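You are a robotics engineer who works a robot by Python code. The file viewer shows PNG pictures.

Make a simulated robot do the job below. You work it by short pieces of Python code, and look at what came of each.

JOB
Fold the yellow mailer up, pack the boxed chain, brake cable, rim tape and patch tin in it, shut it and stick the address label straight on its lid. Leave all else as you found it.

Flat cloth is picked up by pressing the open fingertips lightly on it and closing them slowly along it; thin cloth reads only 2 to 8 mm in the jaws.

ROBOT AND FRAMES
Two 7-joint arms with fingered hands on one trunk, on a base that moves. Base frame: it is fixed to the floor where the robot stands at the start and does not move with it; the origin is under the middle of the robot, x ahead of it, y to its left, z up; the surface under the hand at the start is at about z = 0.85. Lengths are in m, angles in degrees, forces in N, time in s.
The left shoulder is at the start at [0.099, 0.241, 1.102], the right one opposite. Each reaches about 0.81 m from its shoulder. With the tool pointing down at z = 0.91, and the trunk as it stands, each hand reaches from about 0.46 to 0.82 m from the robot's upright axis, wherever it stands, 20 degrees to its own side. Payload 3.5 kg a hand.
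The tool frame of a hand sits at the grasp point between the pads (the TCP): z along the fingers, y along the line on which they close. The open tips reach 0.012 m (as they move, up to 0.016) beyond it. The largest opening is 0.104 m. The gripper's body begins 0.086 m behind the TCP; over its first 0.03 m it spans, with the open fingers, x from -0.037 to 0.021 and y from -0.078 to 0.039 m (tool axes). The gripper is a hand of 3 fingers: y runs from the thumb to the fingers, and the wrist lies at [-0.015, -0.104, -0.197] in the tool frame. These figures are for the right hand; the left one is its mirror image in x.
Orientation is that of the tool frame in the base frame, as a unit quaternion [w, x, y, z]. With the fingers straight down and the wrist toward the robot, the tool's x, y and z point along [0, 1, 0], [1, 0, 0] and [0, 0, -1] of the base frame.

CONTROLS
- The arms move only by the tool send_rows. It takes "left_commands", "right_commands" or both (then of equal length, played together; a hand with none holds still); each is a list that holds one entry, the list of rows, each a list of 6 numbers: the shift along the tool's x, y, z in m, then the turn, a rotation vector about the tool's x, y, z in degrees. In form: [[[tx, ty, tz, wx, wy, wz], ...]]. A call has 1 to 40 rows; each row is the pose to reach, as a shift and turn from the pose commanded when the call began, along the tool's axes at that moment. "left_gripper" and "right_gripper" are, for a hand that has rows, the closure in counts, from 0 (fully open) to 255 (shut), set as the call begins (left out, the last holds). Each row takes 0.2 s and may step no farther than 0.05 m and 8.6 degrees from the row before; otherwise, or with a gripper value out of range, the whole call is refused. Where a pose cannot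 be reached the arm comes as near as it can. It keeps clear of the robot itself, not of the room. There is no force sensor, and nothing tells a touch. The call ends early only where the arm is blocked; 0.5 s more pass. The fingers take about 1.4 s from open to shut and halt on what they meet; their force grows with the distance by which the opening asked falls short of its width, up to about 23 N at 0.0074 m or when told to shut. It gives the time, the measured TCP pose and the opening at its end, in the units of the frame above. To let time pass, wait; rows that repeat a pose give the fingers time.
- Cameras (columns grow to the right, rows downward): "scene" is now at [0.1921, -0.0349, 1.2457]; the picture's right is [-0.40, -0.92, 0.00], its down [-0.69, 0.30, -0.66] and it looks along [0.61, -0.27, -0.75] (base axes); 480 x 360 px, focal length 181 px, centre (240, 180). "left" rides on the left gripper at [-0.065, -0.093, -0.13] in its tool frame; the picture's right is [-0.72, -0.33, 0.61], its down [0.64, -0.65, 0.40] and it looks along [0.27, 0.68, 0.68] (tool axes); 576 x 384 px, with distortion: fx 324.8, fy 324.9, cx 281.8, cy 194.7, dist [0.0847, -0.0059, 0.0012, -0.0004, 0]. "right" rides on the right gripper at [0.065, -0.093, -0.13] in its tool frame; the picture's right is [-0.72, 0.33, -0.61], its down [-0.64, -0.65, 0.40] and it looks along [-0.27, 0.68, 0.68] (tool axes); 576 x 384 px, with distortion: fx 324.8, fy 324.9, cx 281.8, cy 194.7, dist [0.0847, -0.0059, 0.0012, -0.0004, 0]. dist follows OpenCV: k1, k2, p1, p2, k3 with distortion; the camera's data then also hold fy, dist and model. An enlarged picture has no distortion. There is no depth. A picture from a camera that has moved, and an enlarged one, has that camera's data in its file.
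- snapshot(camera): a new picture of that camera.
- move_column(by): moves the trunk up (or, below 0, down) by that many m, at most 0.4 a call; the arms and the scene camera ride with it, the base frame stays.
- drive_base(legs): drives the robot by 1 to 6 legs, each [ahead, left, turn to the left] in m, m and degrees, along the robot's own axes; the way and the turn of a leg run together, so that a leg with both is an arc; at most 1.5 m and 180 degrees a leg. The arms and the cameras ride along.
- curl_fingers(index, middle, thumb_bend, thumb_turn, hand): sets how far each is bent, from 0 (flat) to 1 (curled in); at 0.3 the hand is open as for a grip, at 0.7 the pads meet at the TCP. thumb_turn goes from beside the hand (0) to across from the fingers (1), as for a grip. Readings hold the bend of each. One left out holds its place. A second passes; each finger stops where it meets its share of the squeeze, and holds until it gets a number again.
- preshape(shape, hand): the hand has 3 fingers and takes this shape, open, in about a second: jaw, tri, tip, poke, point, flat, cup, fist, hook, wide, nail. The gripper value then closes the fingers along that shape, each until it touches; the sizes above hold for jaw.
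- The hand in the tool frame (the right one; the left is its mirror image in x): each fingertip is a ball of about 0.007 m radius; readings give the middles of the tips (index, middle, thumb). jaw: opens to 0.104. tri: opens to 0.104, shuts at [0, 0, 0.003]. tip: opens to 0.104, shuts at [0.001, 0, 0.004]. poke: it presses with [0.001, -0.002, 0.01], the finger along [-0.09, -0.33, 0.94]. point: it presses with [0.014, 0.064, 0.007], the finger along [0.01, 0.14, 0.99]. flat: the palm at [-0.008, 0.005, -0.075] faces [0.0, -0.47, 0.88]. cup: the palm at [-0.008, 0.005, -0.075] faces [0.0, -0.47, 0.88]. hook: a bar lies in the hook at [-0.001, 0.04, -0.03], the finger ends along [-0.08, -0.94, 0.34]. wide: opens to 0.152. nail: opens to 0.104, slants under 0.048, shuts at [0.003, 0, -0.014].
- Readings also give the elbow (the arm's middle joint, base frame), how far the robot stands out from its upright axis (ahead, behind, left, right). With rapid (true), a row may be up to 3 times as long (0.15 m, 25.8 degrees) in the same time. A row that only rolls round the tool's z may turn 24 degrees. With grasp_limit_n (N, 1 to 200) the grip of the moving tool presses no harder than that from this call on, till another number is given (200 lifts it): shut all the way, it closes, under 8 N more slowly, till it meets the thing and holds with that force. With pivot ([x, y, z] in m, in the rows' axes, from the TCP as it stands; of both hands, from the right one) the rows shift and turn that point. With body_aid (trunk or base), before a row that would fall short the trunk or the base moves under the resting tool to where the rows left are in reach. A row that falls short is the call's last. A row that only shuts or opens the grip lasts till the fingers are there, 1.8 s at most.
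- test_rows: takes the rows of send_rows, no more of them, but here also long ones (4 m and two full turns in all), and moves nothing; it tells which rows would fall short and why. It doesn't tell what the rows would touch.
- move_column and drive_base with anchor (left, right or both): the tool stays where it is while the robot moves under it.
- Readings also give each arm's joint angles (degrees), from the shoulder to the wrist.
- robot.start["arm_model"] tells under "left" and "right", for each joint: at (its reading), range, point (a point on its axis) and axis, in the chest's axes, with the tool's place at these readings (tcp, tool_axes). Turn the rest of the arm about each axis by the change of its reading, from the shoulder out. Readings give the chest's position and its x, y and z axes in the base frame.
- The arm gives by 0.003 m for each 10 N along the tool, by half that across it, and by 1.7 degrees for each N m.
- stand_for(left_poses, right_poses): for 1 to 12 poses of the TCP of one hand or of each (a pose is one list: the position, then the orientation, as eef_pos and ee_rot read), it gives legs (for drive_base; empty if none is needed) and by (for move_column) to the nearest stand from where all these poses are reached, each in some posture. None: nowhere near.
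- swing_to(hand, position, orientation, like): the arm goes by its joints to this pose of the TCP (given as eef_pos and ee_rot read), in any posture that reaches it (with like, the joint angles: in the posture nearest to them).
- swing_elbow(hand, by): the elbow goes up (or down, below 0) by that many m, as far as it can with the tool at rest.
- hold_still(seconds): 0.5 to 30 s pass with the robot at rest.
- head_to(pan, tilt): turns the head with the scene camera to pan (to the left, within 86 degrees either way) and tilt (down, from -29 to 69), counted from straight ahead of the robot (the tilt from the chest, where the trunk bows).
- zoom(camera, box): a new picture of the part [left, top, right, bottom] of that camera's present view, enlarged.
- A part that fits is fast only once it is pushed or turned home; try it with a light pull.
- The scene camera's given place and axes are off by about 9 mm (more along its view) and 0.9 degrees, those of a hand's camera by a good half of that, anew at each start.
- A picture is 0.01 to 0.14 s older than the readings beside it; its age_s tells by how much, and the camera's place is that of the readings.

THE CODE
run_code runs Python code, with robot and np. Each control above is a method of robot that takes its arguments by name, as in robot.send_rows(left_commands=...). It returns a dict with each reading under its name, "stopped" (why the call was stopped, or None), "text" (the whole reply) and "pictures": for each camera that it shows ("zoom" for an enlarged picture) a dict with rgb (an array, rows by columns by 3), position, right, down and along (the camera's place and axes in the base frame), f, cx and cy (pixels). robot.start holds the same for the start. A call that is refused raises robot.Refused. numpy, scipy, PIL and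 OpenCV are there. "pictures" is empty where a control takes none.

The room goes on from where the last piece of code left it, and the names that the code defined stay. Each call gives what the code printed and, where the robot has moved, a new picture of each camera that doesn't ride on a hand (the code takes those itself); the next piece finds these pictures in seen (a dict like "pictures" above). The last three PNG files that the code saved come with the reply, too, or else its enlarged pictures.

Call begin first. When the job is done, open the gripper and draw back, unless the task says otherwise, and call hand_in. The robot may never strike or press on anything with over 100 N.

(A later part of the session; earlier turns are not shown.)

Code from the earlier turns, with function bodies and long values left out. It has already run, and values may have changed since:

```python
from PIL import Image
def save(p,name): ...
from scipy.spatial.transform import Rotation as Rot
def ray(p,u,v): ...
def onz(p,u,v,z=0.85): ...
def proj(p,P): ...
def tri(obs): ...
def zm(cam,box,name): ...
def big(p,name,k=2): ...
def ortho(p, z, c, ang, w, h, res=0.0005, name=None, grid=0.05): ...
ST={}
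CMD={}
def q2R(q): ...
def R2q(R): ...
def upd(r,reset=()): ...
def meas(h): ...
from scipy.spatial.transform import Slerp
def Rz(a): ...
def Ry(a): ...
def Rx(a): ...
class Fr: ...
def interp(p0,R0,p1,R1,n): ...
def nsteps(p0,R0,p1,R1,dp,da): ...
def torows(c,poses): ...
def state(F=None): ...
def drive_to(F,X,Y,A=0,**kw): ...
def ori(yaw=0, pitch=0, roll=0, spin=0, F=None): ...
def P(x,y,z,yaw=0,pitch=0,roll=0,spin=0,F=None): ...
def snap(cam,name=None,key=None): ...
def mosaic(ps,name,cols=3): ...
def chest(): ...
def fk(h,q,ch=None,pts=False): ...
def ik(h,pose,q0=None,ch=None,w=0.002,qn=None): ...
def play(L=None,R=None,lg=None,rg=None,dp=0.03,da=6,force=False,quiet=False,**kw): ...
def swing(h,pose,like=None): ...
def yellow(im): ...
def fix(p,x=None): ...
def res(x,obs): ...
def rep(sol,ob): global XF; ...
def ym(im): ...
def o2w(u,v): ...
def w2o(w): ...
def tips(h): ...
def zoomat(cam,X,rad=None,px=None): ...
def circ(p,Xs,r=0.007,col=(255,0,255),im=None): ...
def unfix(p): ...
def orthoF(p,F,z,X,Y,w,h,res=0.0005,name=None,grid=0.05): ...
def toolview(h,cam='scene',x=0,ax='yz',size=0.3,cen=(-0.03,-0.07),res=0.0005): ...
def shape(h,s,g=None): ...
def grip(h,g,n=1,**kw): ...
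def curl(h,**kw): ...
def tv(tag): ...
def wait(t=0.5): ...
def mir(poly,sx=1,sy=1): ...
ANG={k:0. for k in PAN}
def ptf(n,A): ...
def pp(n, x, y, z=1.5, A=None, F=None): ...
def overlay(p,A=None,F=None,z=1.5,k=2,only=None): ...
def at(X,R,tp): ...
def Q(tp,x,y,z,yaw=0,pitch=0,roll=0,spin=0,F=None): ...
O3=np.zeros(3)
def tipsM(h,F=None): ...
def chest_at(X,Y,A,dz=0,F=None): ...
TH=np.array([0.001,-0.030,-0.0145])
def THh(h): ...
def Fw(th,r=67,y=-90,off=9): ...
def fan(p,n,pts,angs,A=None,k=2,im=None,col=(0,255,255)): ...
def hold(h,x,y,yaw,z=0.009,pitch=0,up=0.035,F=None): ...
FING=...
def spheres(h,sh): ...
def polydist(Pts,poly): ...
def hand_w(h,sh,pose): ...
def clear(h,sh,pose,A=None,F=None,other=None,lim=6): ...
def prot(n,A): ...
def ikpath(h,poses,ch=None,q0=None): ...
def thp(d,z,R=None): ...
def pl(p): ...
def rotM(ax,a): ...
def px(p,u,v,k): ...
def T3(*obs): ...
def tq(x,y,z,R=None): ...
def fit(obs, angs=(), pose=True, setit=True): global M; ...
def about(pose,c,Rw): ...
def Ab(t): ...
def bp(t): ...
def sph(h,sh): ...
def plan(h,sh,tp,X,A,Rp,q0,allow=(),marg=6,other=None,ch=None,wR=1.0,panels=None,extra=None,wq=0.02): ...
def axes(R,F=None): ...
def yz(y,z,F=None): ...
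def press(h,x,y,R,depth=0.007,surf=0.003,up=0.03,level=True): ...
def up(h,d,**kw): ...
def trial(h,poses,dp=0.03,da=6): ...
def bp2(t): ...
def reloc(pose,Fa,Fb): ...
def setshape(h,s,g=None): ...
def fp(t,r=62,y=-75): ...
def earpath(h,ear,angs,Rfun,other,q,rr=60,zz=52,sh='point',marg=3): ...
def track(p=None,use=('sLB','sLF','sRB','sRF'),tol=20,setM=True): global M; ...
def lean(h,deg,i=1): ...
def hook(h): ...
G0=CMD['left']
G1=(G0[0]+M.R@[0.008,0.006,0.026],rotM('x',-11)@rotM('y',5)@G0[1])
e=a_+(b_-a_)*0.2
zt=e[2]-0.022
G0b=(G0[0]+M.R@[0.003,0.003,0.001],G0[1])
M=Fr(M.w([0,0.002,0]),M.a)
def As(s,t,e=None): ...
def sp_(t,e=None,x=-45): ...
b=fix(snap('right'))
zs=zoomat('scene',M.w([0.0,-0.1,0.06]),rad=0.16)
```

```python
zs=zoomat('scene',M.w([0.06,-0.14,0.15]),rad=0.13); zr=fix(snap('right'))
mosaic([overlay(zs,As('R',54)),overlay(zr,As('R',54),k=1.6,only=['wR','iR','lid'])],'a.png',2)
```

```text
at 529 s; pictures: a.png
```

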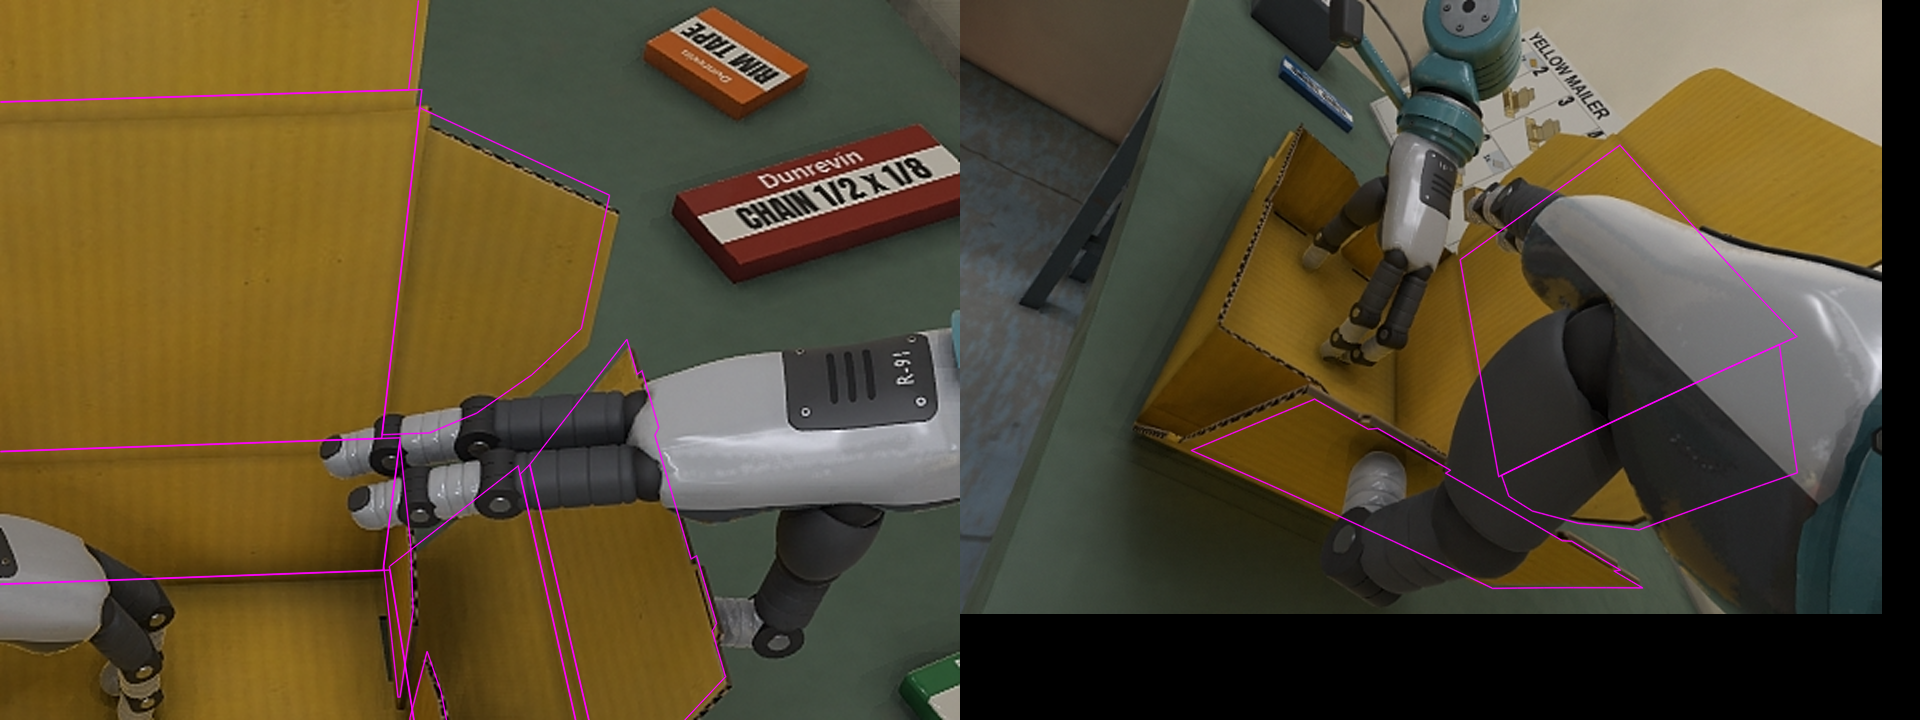

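```python
M=Fr(M.w([-0.001,-0.0015,0]),M.a); ANG.update(B=86.3,wR=17)
def sp2(t,x,yaw,e=None,pit=18): return at(pp('iR',x,-275,-7.3,As('R',t,e)),ori(yaw,pit,F=M),TH)
for t,x,yaw in [(54,-45,78),(54,25,78),(54,25,66),(54,25,62),(62,25,62),(70,25,62),(80,25,62),(90,25,62)]:
    pose=sp2(t,x,yaw)
    print(t,x,yaw,(M.l(pose[0]+pose[1]@[-0.011,0.106,-0.02])*1000).round(),[clear('right','th',pose,{**As('R',t),'B':B},other=(60,CMD['left']),lim=3) for B in (81,)],'corner',(M.l(pp('iR',76,-285.5,1.5,As('R',t)))*1000).round())
print((M.l(pp('wR',228,-182.5,3,{'B':81}))*1000).round(),(M.l(pp('wR',228,-182.5,3))*1000).round())
trial('right',[sp2(54,25,78),sp2(54,25,62),sp2(70,25,62),sp2(90,25,62)]);
```

```text
54 -45 78 [ -7. -81. 177.] [[(0.0, 'thumb3', 'iR')]] corner [  76. -198.  142.]
54 25 78 [ 63. -81. 177.] [[(0.0, 'thumb3', 'iR')]] corner [  76. -198.  142.]
54 25 66 [ 88. -91. 177.] [[(0.0, 'thumb3', 'iR')]] corner [  76. -198.  142.]
54 25 62 [ 96. -96. 177.] [[(0.0, 'thumb3', 'iR')]] corner [  76. -198.  142.]
62 25 62 [ 96. -76. 187.] [[(0.0, 'thumb3', 'iR')]] corner [  76. -176.  152.]
70 25 62 [ 96. -54. 194.] [[(0.0, 'thumb3', 'iR')]] corner [  76. -152.  157.]
80 25 62 [ 96. -26. 198.] [[(0.0, 'thumb3', 'iR')]] corner [  76. -123.  159.]
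90 25 62 [ 96.   2. 197.] [[(0.0, 'thumb3', 'iR')]] corner [ 76. -93. 155.]
[  84. -179.  150.] [  70. -179.  150.]
7 every row is in reach
at 529 s; pictures: scene
```

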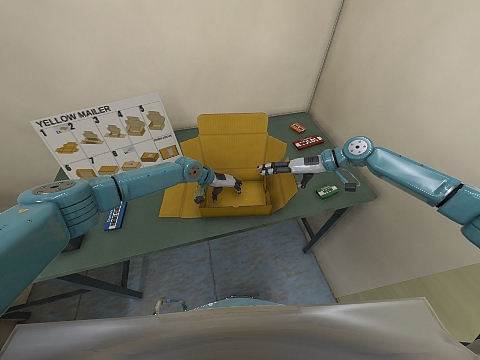

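```python
play(R=[sp2(54,29,78),sp2(54,29,62)],dp=0.012,da=3)
zs=zoomat('scene',M.w([0.06,-0.14,0.13]),rad=0.13); a=overlay(zs,{**As('R',54),'B':81})
play(R=[sp2(t,29,62) for t in range(58,75,4)],dp=0.01)
zs=zoomat('scene',M.w([0.06,-0.14,0.13]),rad=0.13); b=overlay(zs,{**As('R',74),'B':81})
mosaic([a,b],'a.png',2); snap('right','r.png');
```

```text
at 535 s; pictures: scene, a.png, r.png
```

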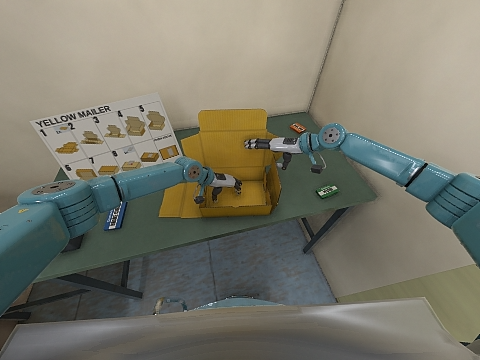

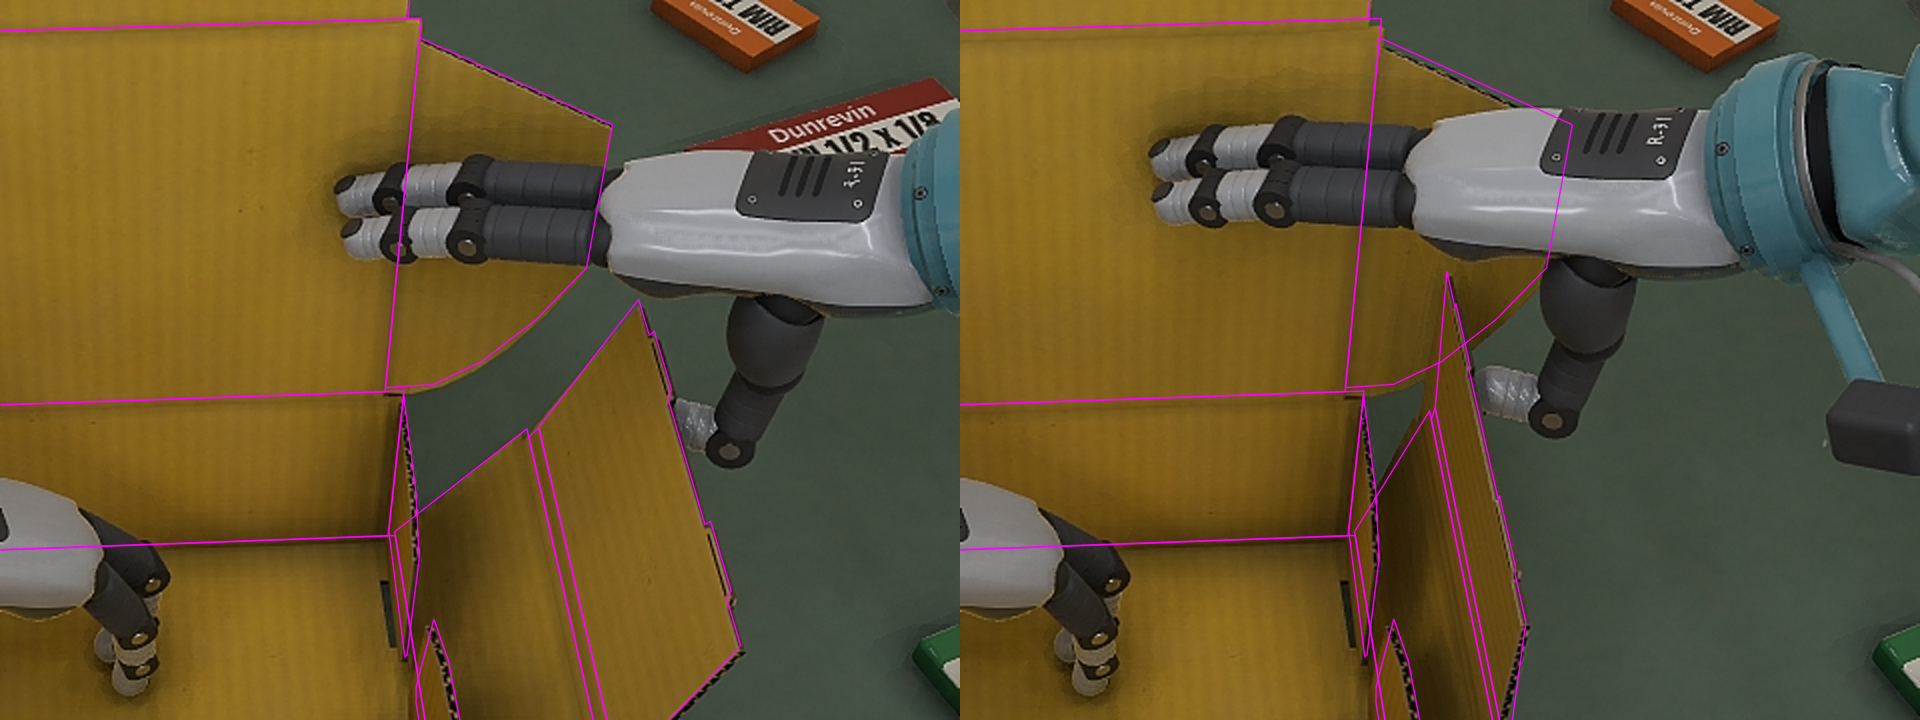

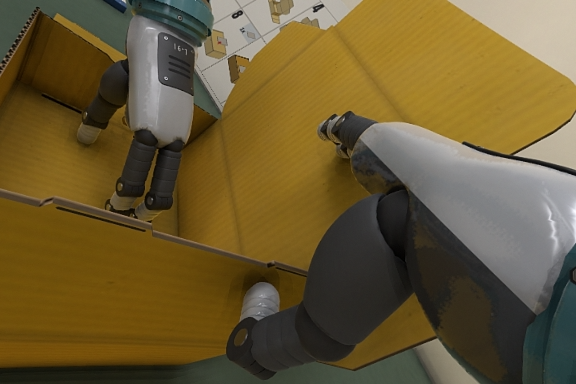

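```python
wait(0.5); state()
print([( (meas(h)[0]-CMD[h][0])*1000).round(1) for h in('left','right')])
play(R=[sp2(t,29,62) for t in range(78,91,4)],dp=0.01)
play(R=[sp2(90,10,70,e=14),sp2(90,0,82,e=17)],dp=0.01,da=4)
zs=zoomat('scene',M.w([0.0,-0.1,0.09]),rad=0.14); zl=fix(snap('left'))
A_={**As('R',90,17),'B':85}
mosaic([overlay(zs,A_),overlay(zl,A_,k=1.6,only=['oR','iR','eFR','eBR'])],'a.png',2)
```

```text
t 535.5 base [-0.5891  0.011 ] -11.8 chest [-0.5728  0.0081  0.4681]
left [-0.0958 -0.07    0.0152] y [ 0.16 -0.99  0.01] z [ 0.01 -0.01 -1.  ] gap 0.0775 jaw q [62.8, 18.6, -90.2, 64.9, 86.3, -34.5, -30.4] elb [-0.24  0.25  0.32]
right [-0.0839 -0.2358  0.145 ] y [0.62 0.72 0.31] z [ 0.2   0.24 -0.95] gap 0.1113 fingers q [59.1, 41.6, -67.9, 80.5, 102.3, -38.1, -46.0] elb [-0.44 -0.45  0.34]
[array([ 1.5, -0.4,  7. ]), array([-0.3, -0.5,  0.6])]
at 539 s; pictures: scene, a.png
```

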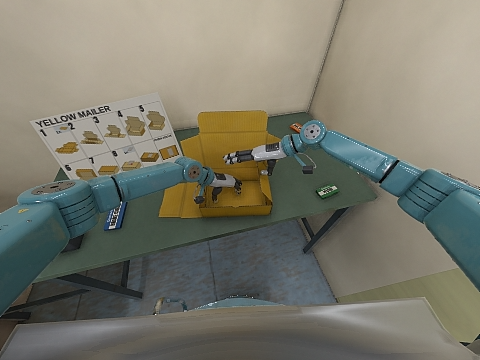

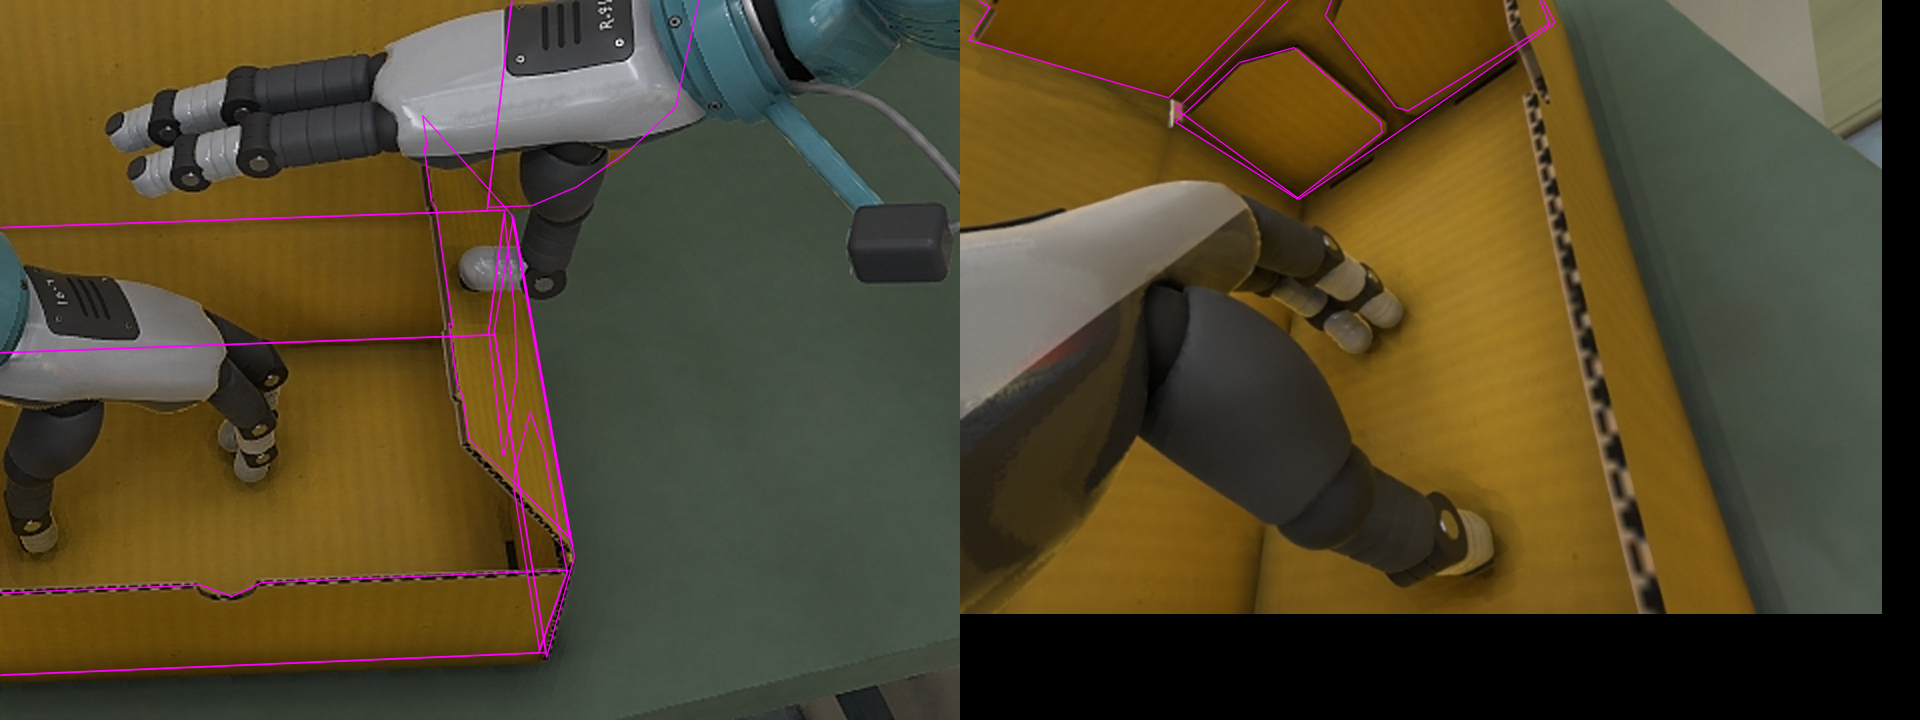

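```python
FING['thf']=([(22,-36),(-3,-36),(-7,-52)],[(25,-30),(-3,-33),(-8,-55)],FING['th'][2])
for _ in range(4):
    curl('right',index=0.97,middle=0.97); wait(1); print(ST['right_bend'],ST['right_fingertips'])
    if min(ST['right_bend'][:2])>0.9: break
def sp3(e,d=65,pit=12,t=90): return at(pp('iR',0,-210-d,-7.3,As('R',t,e)),ori(82,pit,F=M),TH)
for e in (17,25,32,38,45,55,62):
    pit=np.interp(e,[17,45,62],[18,10,0]); pose=sp3(e,62,pit)
    print(e,(M.l(pose[0]+pose[1]@TH)*1000).round(),clear('right','thf',pose,{**As('R',90,e),'B':86},other=(60,meas('left')),lim=4))
zs=zoomat('scene',M.w([0.0,-0.08,0.13]),rad=0.14); Image.fromarray(overlay(zs,A_,only=['iR','oR'])).save('a.png')
```

```text
[0.7, 0.71, 0.42, 1.0] [[0.007, 0.0066, 0.0036], [-0.0104, 0.0055, 0.002], [0.0008, -0.0288, -0.0157]]
[0.78, 0.77, 0.41, 1.0] [[0.0035, -0.0098, -0.009], [-0.0108, -0.0081, -0.0083], [0.0003, -0.0295, -0.0137]]
[0.78, 0.77, 0.41, 1.0] [[0.0055, -0.0085, -0.0105], [-0.0099, -0.0081, -0.0095], [0.0003, -0.0295, -0.0137]]
[0.79, 0.77, 0.41, 1.0] [[0.0048, -0.0091, -0.0107], [-0.0099, -0.0081, -0.0095], [0.0003, -0.0295, -0.0137]]
17 [  0. -96. 143.] [(-0.0, 'thumb3', 'iR')]
25 [  0. -80. 132.] [(0.0, 'thumb3', 'iR')]
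32 [  0. -70. 121.] [(0.0, 'thumb3', 'iR')]
38 [ -0. -63. 109.] [(-0.0, 'thumb3', 'iR')]
45 [ -0. -58.  93.] [(0.0, 'thumb3', 'iR'), (0.4, 'thumb2', 'iR'), (14.5, 'index1', 'other palm')]
55 [ -0. -58.  71.] [(-5.1, 'thumb2', 'iR'), (-4.7, 'index1', 'other index1'), (-3.1, 'thumb3', 'iR')]
62 [  0. -63.  56.] [(-8.8, 'thumb2', 'iR'), (-6.8, 'index1', 'other index1'), (-5.5, 'thumb3', 'iR')]
at 547 s; pictures: scene, a.png
```

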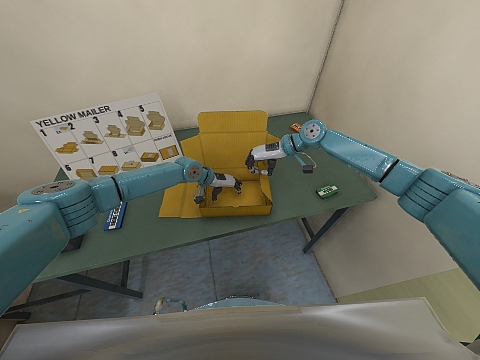

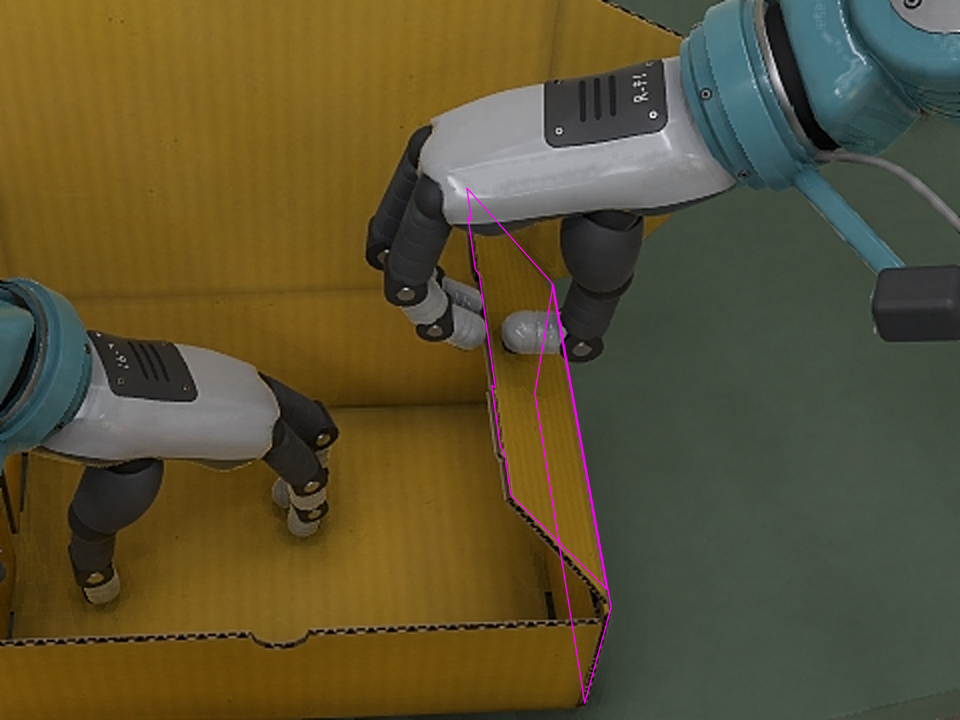

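```python
curl('right',index=0.56,middle=0.56); wait(1); print(ST['right_fingertips'])
FING['thh']=([(29,-35),(27,-10),(26,3.5)],[(43,-33),(35,-7),(26,3.5)],FING['th'][2])
def pit3(e): return np.interp(e,[17,32,45,62],[18,16,3,-15])
for e in (24,30): print(e,clear('right','thh',sp3(e,64,pit3(e)),{**As('R',90,e),'B':86},other=(60,meas('left')),lim=4))
play(R=[sp3(e,64,pit3(e)) for e in (20,23,26,29)],dp=0.008)
p_,R_=CMD['left']; W=[(p_+M.R@[0,0.005,0.02],R_),(p_+M.R@[0,0.025,0.06],R_),(p_+M.R@[-0.01,0.05,0.105],R_),(p_+M.R@[-0.03,0.12,0.12],R_)]
for x in trial('left',W): print(clear('left',60,x,As('R',90,29),other=('thh',CMD['right']),lim=4),end='')
```

```text
[[0.0055, 0.0236, 0.0032], [-0.0098, 0.0237, 0.0046], [0.0003, -0.0296, -0.0141]]
24 [(-0.0, 'thumb3', 'iR')]
30 [(0.0, 'thumb3', 'iR'), (16.9, 'index3', 'other palm')]
6 every row is in reach
[(15.3, 'index1', 'other index3')][(2.9, 'thumb3', 'eFL'), (20.8, 'middle1', 'other middle2')][(3.3, 'thumb3', 'eFL'), (23.3, 'middle1', 'other middle2')][][][]
at 550 s; pictures: scene
```

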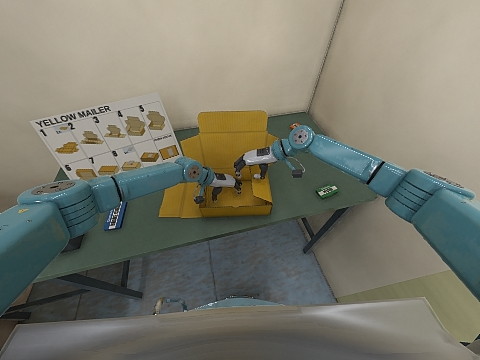

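```python
W=[(p_+M.R@[0,0.005,0.02],R_),(p_+M.R@[0,0.02,0.06],R_),(p_+M.R@[-0.005,0.025,0.09],R_),(p_+M.R@[-0.03,0.11,0.12],R_)]
play(L=W,dp=0.02)
play(R=[sp3(e,64,pit3(e)) for e in (32,35,38,41,44,47)],dp=0.008)
zs=zoomat('scene',M.w([0.0,-0.08,0.07]),rad=0.12); zl=fix(snap('left'))
A_={**As('R',90,47),'B':86}
mosaic([overlay(zs,A_),overlay(zl,A_,k=1.6,only=['oR','iR','F','B'])],'a.png',2)
```

```text
left err(T) mm [-0.9 -1.4  2.7] deg 0.3
at 556 s; pictures: scene, a.png
```

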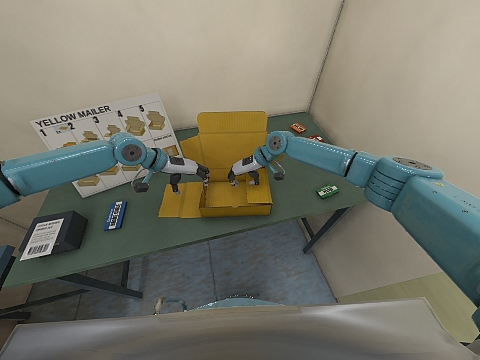

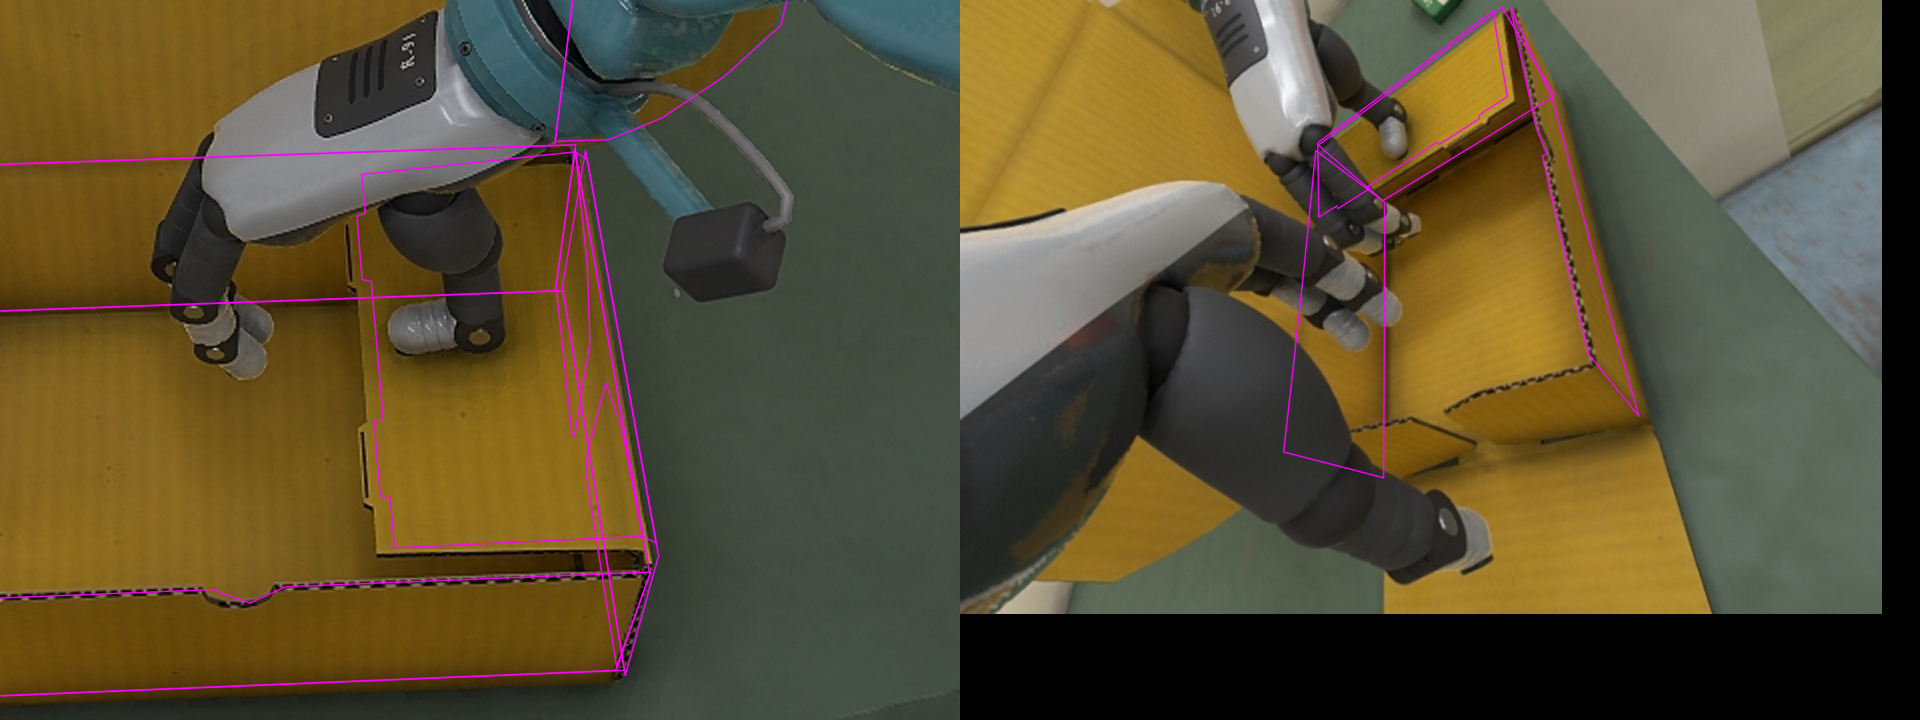

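```python
ANG.update(As('R',90,47)); ANG.update(B=86,F=85)
def fit2(obs,angs,tie=None):
    fit(obs,angs)
fit([(zs,378,553,2,'iR',-76,-285.5,0),(zs,243,603,2,'F',-147.5,0,1.5),(zs,644,574,2,'F',-158.5,-122,1.5),(zs,619,679,2,'base',-82,-124,0),(zl,1516-960,101,1.6,'iR',-76,-285.5,0),(zl,1594-960,367,1.6,'F',-158.5,122,1.5),(zl,1549-960,157,1.6,'F',-147.5,0,1.5),(zl,1446-960,411,1.6,'eFL',-141,199,1.5)],('F','sR','iR','eFL'))
play(L=[Q(O3,-0.08,0.17,0.14,-55,10)]); setshape('left','point')
IXL=np.array([-0.012,0.066,-0.001]); oth=('thh',CMD['right'])
q=np.array(ST['left_joint angles']); TK=[]
for up_ in (0.03,0.0):
    pose,q,c=plan('left','point',IXL,pp('iR',-48,-210-58,-7.5)+[0,0,up_],{},ori(-60,12,F=M),q,allow=[('index3','iR')],marg=4,other=oth)
    TK.append(pose); print(round(c,1),q.round(),axes(pose[1]),clear('left','point',pose,other=oth,lim=4))
for x in trial('left',TK): print(clear('left','point',x,other=oth,lim=4),end='')
```

```text
dpose [-2.4  2.9  0.3] {'F': 86.1, 'sR': 91.5, 'iR': 1.2, 'eFL': 92.7} res [1.9 1.7 1.2 2.3 2.3 5.4 0.5 2.3]
left err(T) mm [-2.7 -0.2  2.9] deg 0.4
left point [[-0.0141, 0.063, 0.0], [0.0093, -0.0076, -0.0574], [-0.0176, 0.0305, -0.027]]
0.3 [ 60.  32. -86. 101.  51. -34.  14.] y[ 0.46 -0.86  0.21] z[ 0.08 -0.19 -0.98] []
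0.0 [ 56.  31. -86.  98.  45. -32.  15.] y[ 0.48 -0.85  0.2 ] z[ 0.09 -0.18 -0.98] [(0.2, 'index3', 'iR')]
5 every row is in reach
[][][][][(0.2, 'index3', 'iR')]
at 560 s; pictures: scene
```

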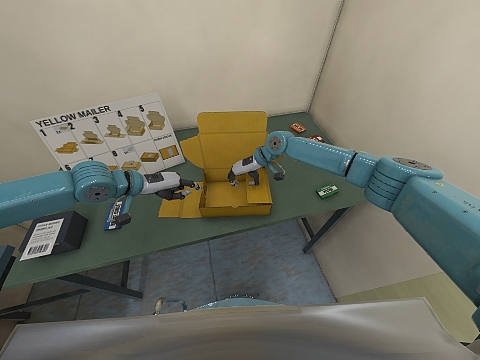

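```python
ANG.update(sR=88,iR=5)
ixl=np.array(ST['left_fingertips'][0]); RL=TK[1][1]
X0=pp('iR',-46,-210-56,-7.5)
play(L=[at(X0+[0,0,0.03],RL,ixl)]); play(L=[at(X0-[0,0,0.003],RL,ixl)],dp=0.008)
print(tipsM('left'),tipsM('right'))
p_,R_=CMD['right']; play(R=[(p_+M.R@[0,-0.002,0.035],R_)],dp=0.01)
play(R=[Q(O3,-0.02,-0.25,0.15,75,15)])
zs=zoomat('scene',M.w([0.0,-0.08,0.07]),rad=0.12); zr=fix(snap('right'))
mosaic([overlay(zs),overlay(zr,k=1.6,only=['oR','iR','F','B'])],'a.png',2)
```

```text
[[-46.4 -61.4  85.2]
 [-65.8  20.4 126. ]
 [-67.9 -30.7 104. ]] [[  7.   -4.1  72.1]
 [ 21.7  -7.9  69.9]
 [  2.7 -58.7  88.5]]
at 568 s; pictures: scene, a.png
```

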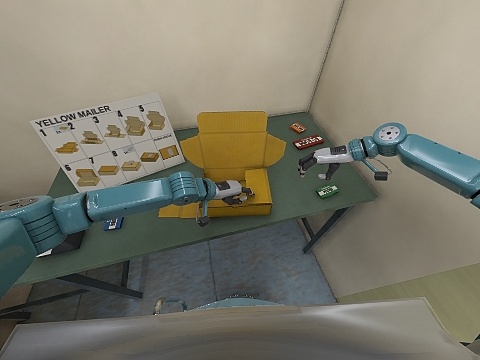

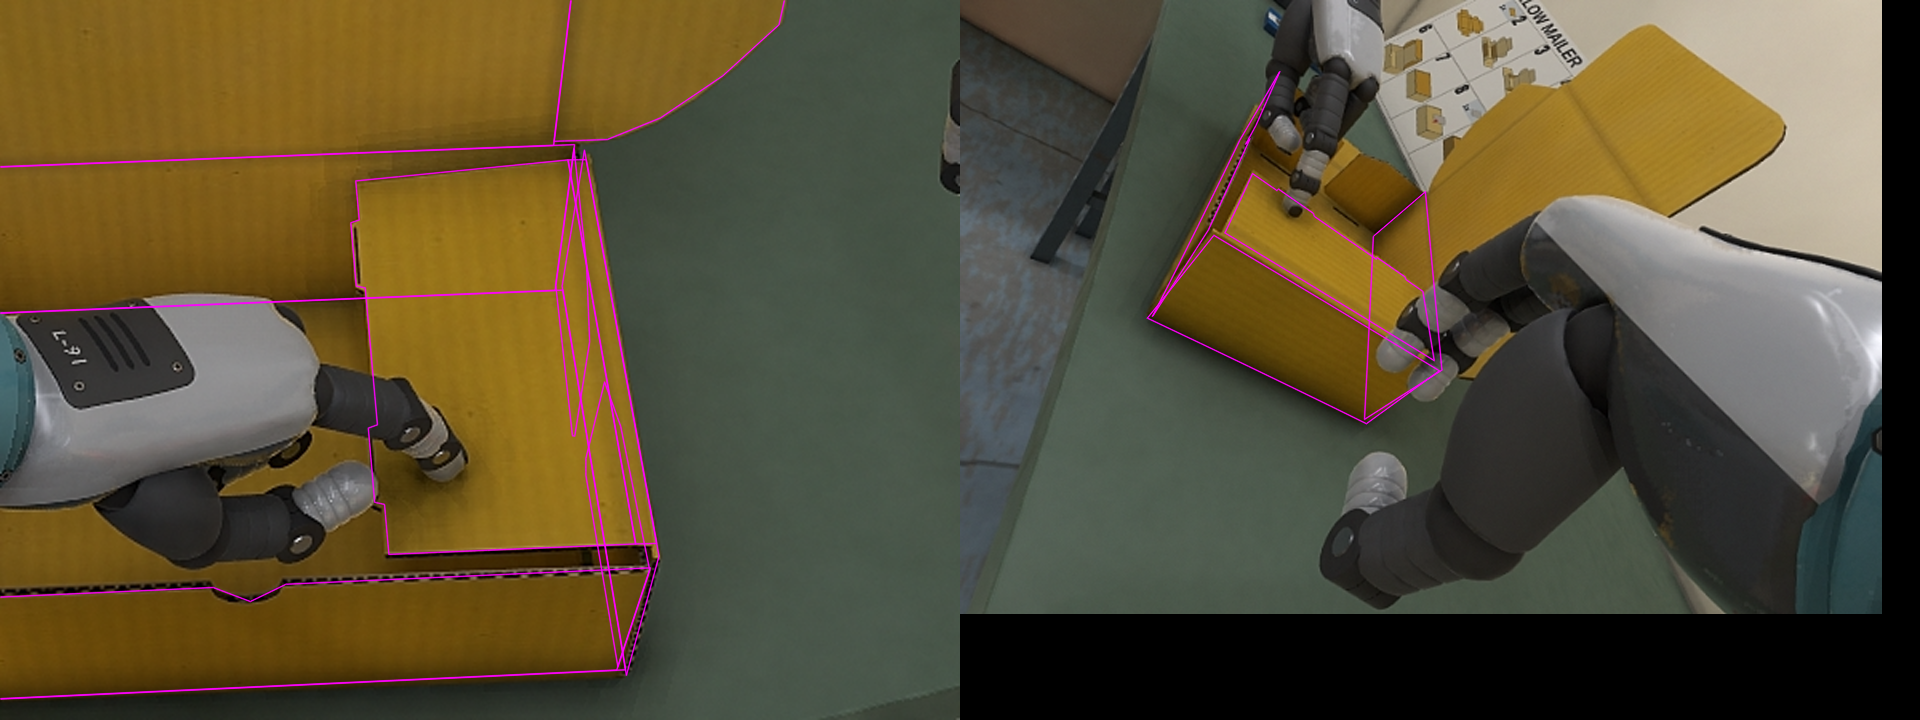

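```python
setshape('right','jaw',40)
def prop(h,s,gap,z=0.042,xc=-0.005,roll=35,Yw=0.1265):
    sy=1 if s=='L' else -1; ft=np.array(ST[h+'_fingertips']); R=ori(0,0,-sy*roll,F=M)
    for _ in range(3):
        w=ft@(M.R.T@R).T; d=w[0]-w[2]; R=rotM('z',-np.degrees(np.arctan2(d[1],d[0])))@R
    return at(M.w([xc,sy*(Yw+0.0073+gap),z]),R,(ft[0]+ft[2])/2)
PR=prop('right','R',0.0); print(axes(PR[1]),clear('right',40,PR,lim=8))
W=[(prop('right','R',0.04)[0]+[0,0,0.03],PR[1]),prop('right','R',0.015),prop('right','R',0.0)]
for x in trial('right',W): print(clear('right',40,x,other=('point',CMD['left']),lim=4),end='')
q=np.array(ST['left_joint angles']); IP=[]
for f,x in [(10,-42),(25,-32),(45,-22),(65,-15),(80,-12),(90,-12)]:
    A={'sR':90,'iR':f}
    pose,q,c=plan('left','point',IXL,pp('iR',x,-210-54,-7.5,A),A,ori(np.interp(f,[10,45],[-63,-75]),np.interp(f,[10,90],[12,20]),F=M),q,allow=[('index3','iR')],marg=4,other=(40,PR))
    IP.append((f,x,pose[1])); print(f,round(c,1),q.round(),axes(pose[1]),clear('left','point',pose,A,other=(40,PR),lim=4))
```

```text
right jaw [[0.0061, 0.0506, 0.0038], [-0.0109, 0.051, 0.0038], [0.0001, -0.0517, 0.003]]
y[ 1.   -0.05  0.  ] z[ 0.03  0.57 -0.82] [(0.5, 'index3', 'oR'), (0.6, 'thumb3', 'oR'), (4.0, 'thumb3', 'eFR'), (5.4, 'index3', 'eBR'), (6.3, 'index2', 'oR')]
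12 every row is in reach
[][][][][][][][][][][][(0.5, 'index3', 'oR'), (0.6, 'thumb3', 'oR')]10 0.0 [ 59.  30. -89.  95.  47. -29.  14.] y[ 0.46 -0.87  0.21] z[ 0.1  -0.18 -0.98] [(0.2, 'index3', 'iR')]
25 0.1 [ 62.  28. -94.  89.  55. -21.   5.] y[ 0.4  -0.89  0.23] z[ 0.12 -0.19 -0.97] [(0.2, 'index3', 'iR')]
45 0.5 [ 57.  24. -88.  80.  71. -23. -20.] y[ 0.33 -0.92  0.22] z[ 0.13 -0.19 -0.97] [(0.2, 'index3', 'iR')]
65 0.3 [ 54.  19. -83.  71.  83. -24. -37.] y[ 0.31 -0.92  0.25] z[ 0.12 -0.22 -0.97] [(0.2, 'index3', 'iR')]
80 0.2 [ 51.  15. -78.  64.  92. -26. -50.] y[ 0.29 -0.91  0.28] z[ 0.11 -0.26 -0.96] [(0.2, 'index3', 'iR')]
90 1.1 [ 49.  13. -74.  60.  97. -28. -60.] y[ 0.27 -0.91  0.31] z[ 0.11 -0.29 -0.95] [(0.2, 'index3', 'iR'), (2.5, 'index3', 'eFR')]
at 571 s; pictures: scene
```

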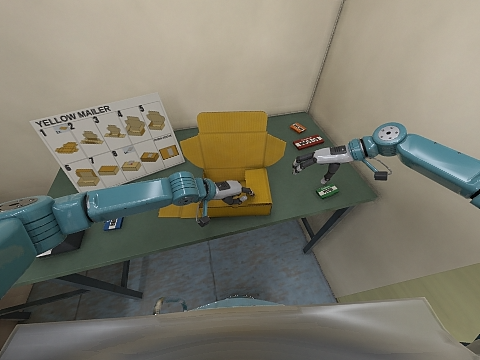

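```python
play(R=W[:2]); play(R=W[2:],dp=0.005)
def mkip(IP,s,ix,d=54):
    sl=Slerp([a[0] for a in IP],Rot.from_matrix([a[2] for a in IP])); fs=[a[0] for a in IP]; sy=1 if s=='L' else -1
    return lambda f,ex=0: at(pp('i'+s,np.interp(f,fs,[a[1] for a in IP]),sy*(210+d),-7.5+ex,{'o'+s:90,'s'+s:90,'i'+s:f}),sl(np.clip(f,fs[0],fs[-1])).as_matrix(),ix)
ip=mkip(IP,'R',ixl)
play(L=[ip(f) for f in range(10,56,5)],dp=0.008)
A_={'sR':90,'iR':55}
zs=zoomat('scene',M.w([0.0,-0.08,0.05]),rad=0.12); zl=fix(snap('left')); zr=fix(snap('right'))
mosaic([overlay(zs,A_),overlay(zl,A_,k=1.6,only=['oR','iR','F'])],'a.png',2); save(zr,'r.png'); print(tipsM('left')[0],tipsM('right'))
```

```text
right err(T) mm [ 1.5 -0.5 -3. ] deg 0.1
left err(T) mm [-0.5  1.6  2.8] deg 0.4
[-19.8 -77.9  43.3] [[  46.7 -133.4   44. ]
 [  46.3 -147.4   34.2]
 [ -55.8 -133.4   41.4]]
at 578 s; pictures: scene, a.png, r.png
```

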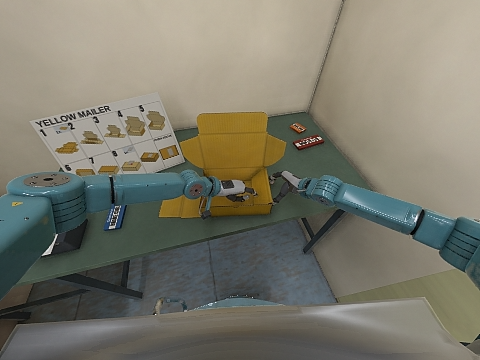

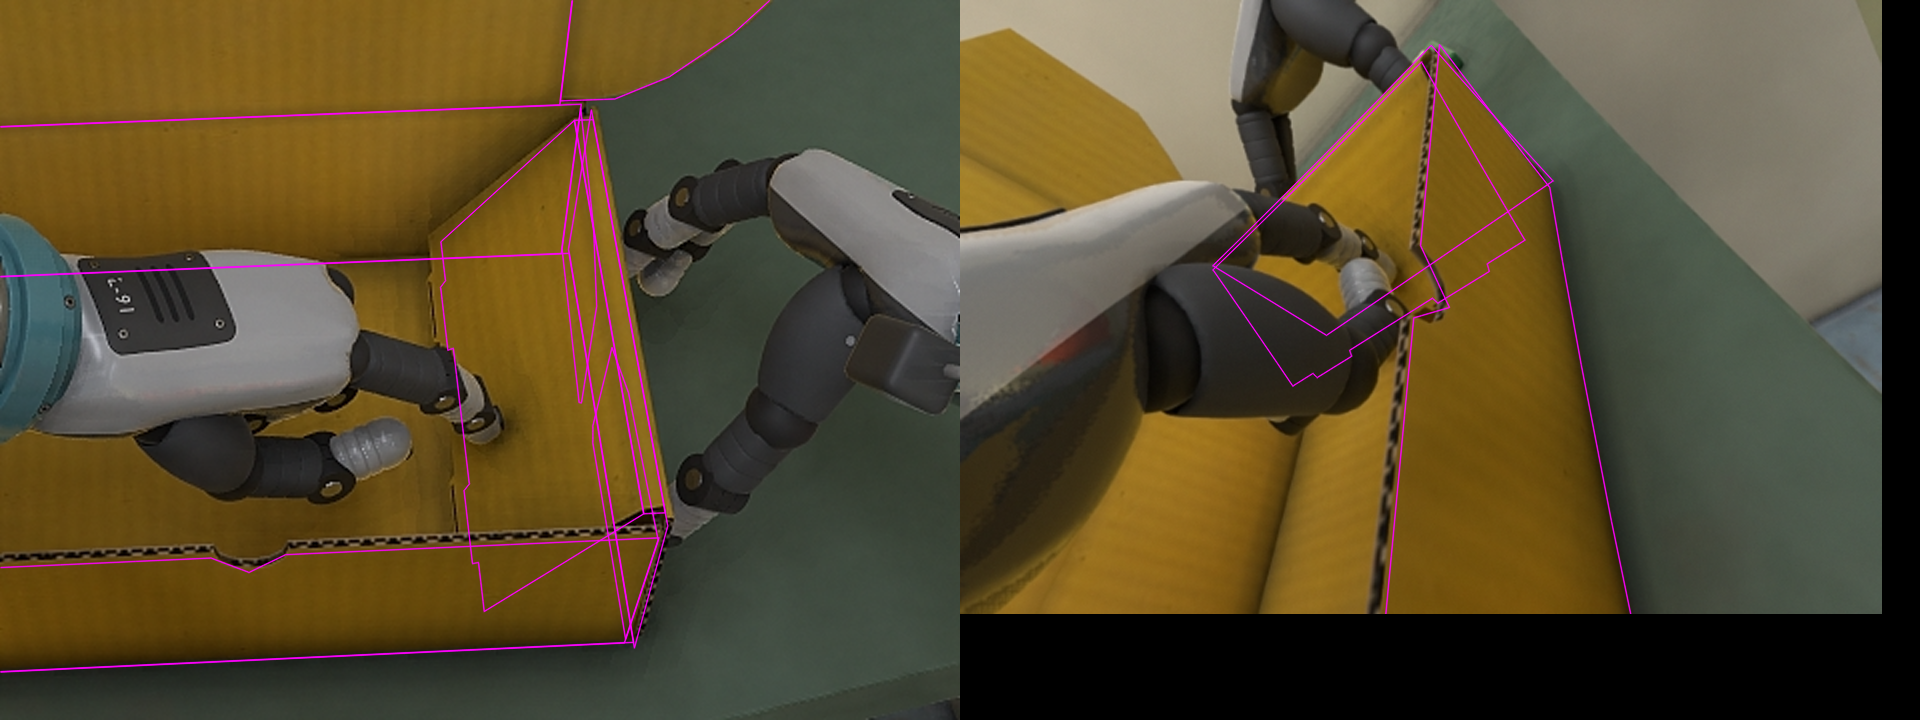

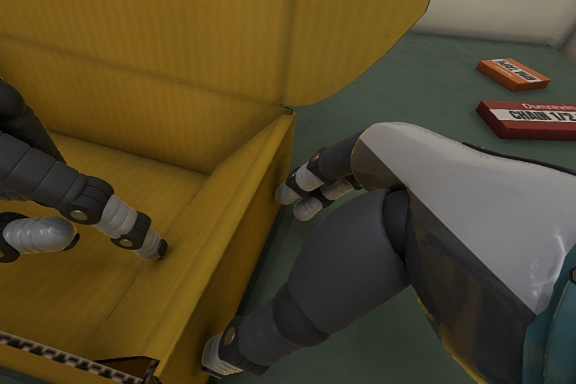

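```python
play(L=[ip(f) for f in range(60,81,5)],dp=0.006)
z1=zoomat('scene',M.w([0.02,-0.11,0.02]),rad=0.05); print(tipsM('left')[0])
play(L=[ip(85),ip(90),ip(90,0.0),ip(90,3)],dp=0.004); print(tipsM('left')[0],tipsM('right'))
A_={'sR':90,'iR':90,'F':88}
z2=zoomat('scene',M.w([0.02,-0.11,0.02]),rad=0.05)
zs=zoomat('scene',M.w([0.0,-0.08,0.05]),rad=0.1)
mosaic([overlay(z1,{'sR':90,'iR':80},only=['iR']),overlay(z2,A_,only=['iR'])],'a.png',2); Image.fromarray(overlay(zs,A_)).save('b.png')
```

```text
left err(T) mm [0.4 3.  1.7] deg 0.6
[-12.5 -94.4  30.1]
left err(T) mm [2.4 5.5 4. ] deg 1.2
[  -9.8 -103.    29.5] [[  47.8 -142.9   43.2]
 [  47.  -155.6   34.1]
 [ -55.7 -141.8   39.9]]
at 581 s; pictures: scene, a.png, b.png
```

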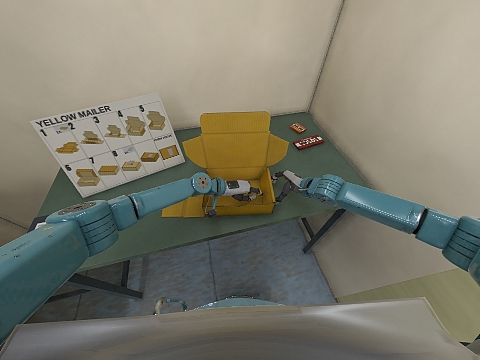

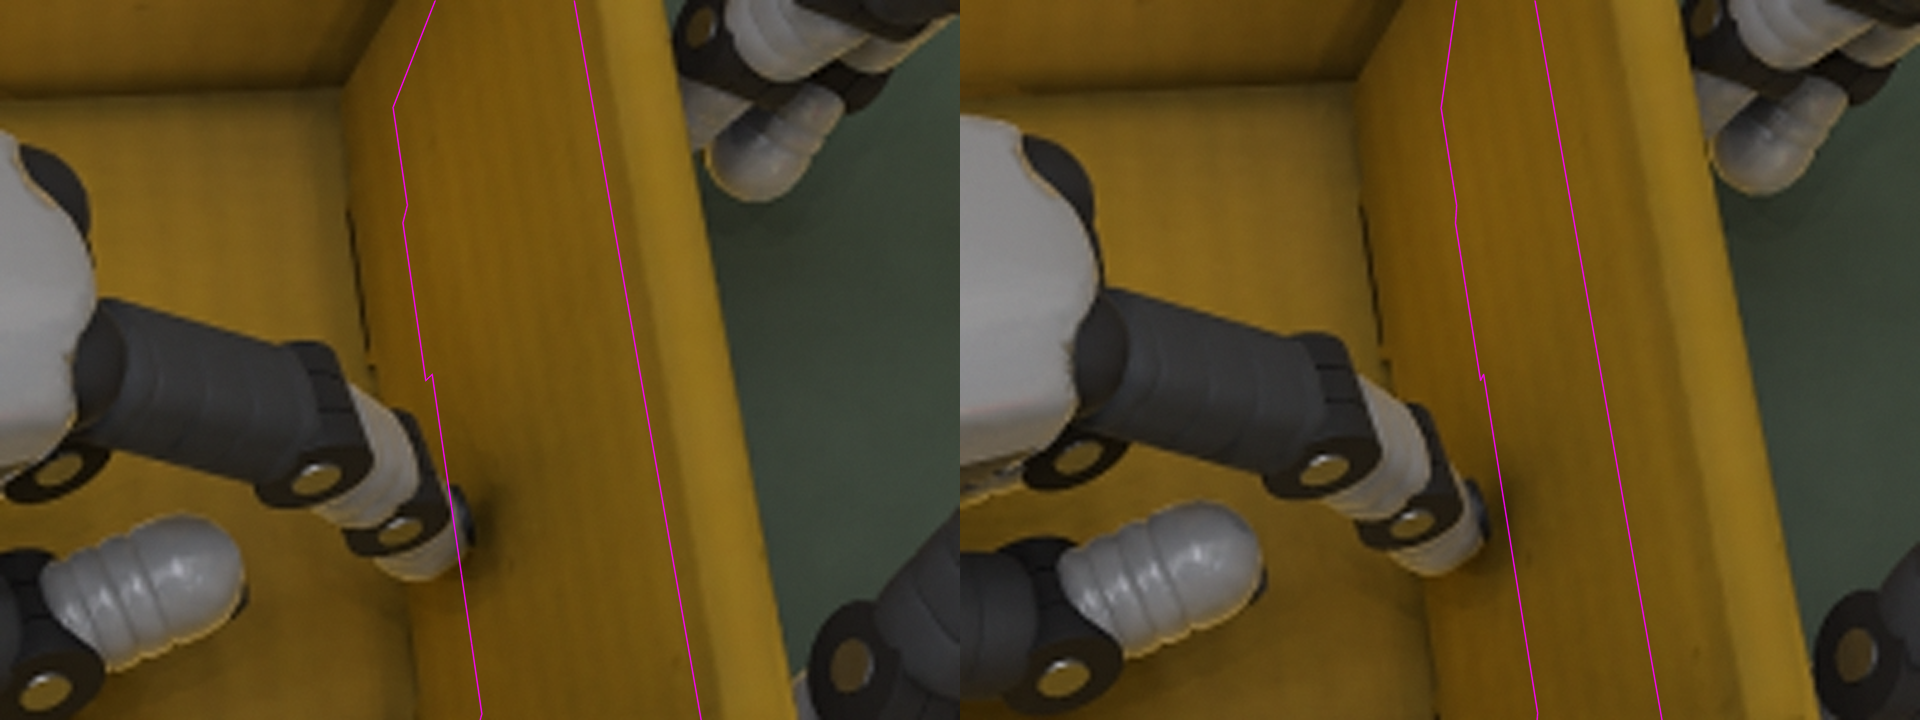

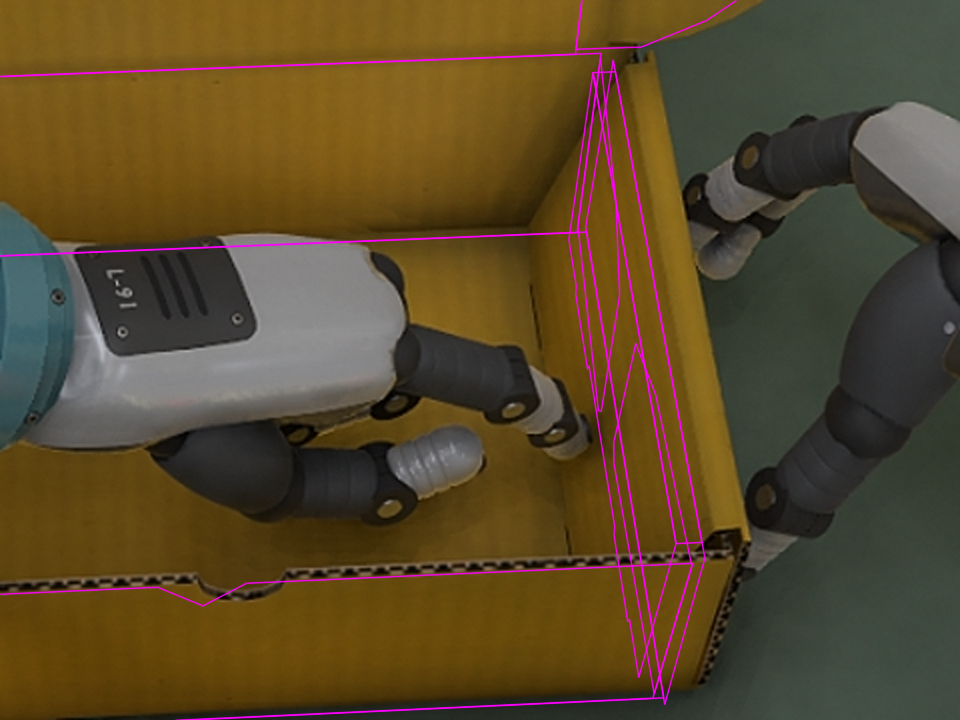

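```python
M=Fr(M.w([0.002,-0.0115,0]),M.a); ANG.update(sR=100,iR=62,F=88,B=88)
a=zoomat('scene',M.w([-0.08,-0.121,0.076]),rad=0.02); b=zoomat('right',M.w([-0.078,-0.121,0.076]),rad=0.02); c=zoomat('left',M.w([-0.078,-0.121,0.076]),rad=0.02)
d=zoomat('scene',M.w([0.043,-0.1,0.004]),rad=0.025); e=zoomat('scene',M.w([0.08,-0.121,0.076]),rad=0.02); f=zoomat('right',M.w([0.078,-0.121,0.076]),rad=0.025)
mosaic([a,b,c,d,e,f],'a.png',3); print(ST['left_fingertips'],ST['right_fingertips'],(meas('right')[0]-CMD['right'][0])@M.R)
```

```text
[[-0.0122, 0.0598, 0.0007], [0.0093, -0.0076, -0.0574], [-0.0176, 0.0305, -0.027]] [[0.0047, 0.051, 0.0034], [-0.0109, 0.051, 0.0038], [-0.0015, -0.0523, 0.0037]] [ 0.0012 -0.0074  0.0006]
at 581 s; pictures: a.png
```

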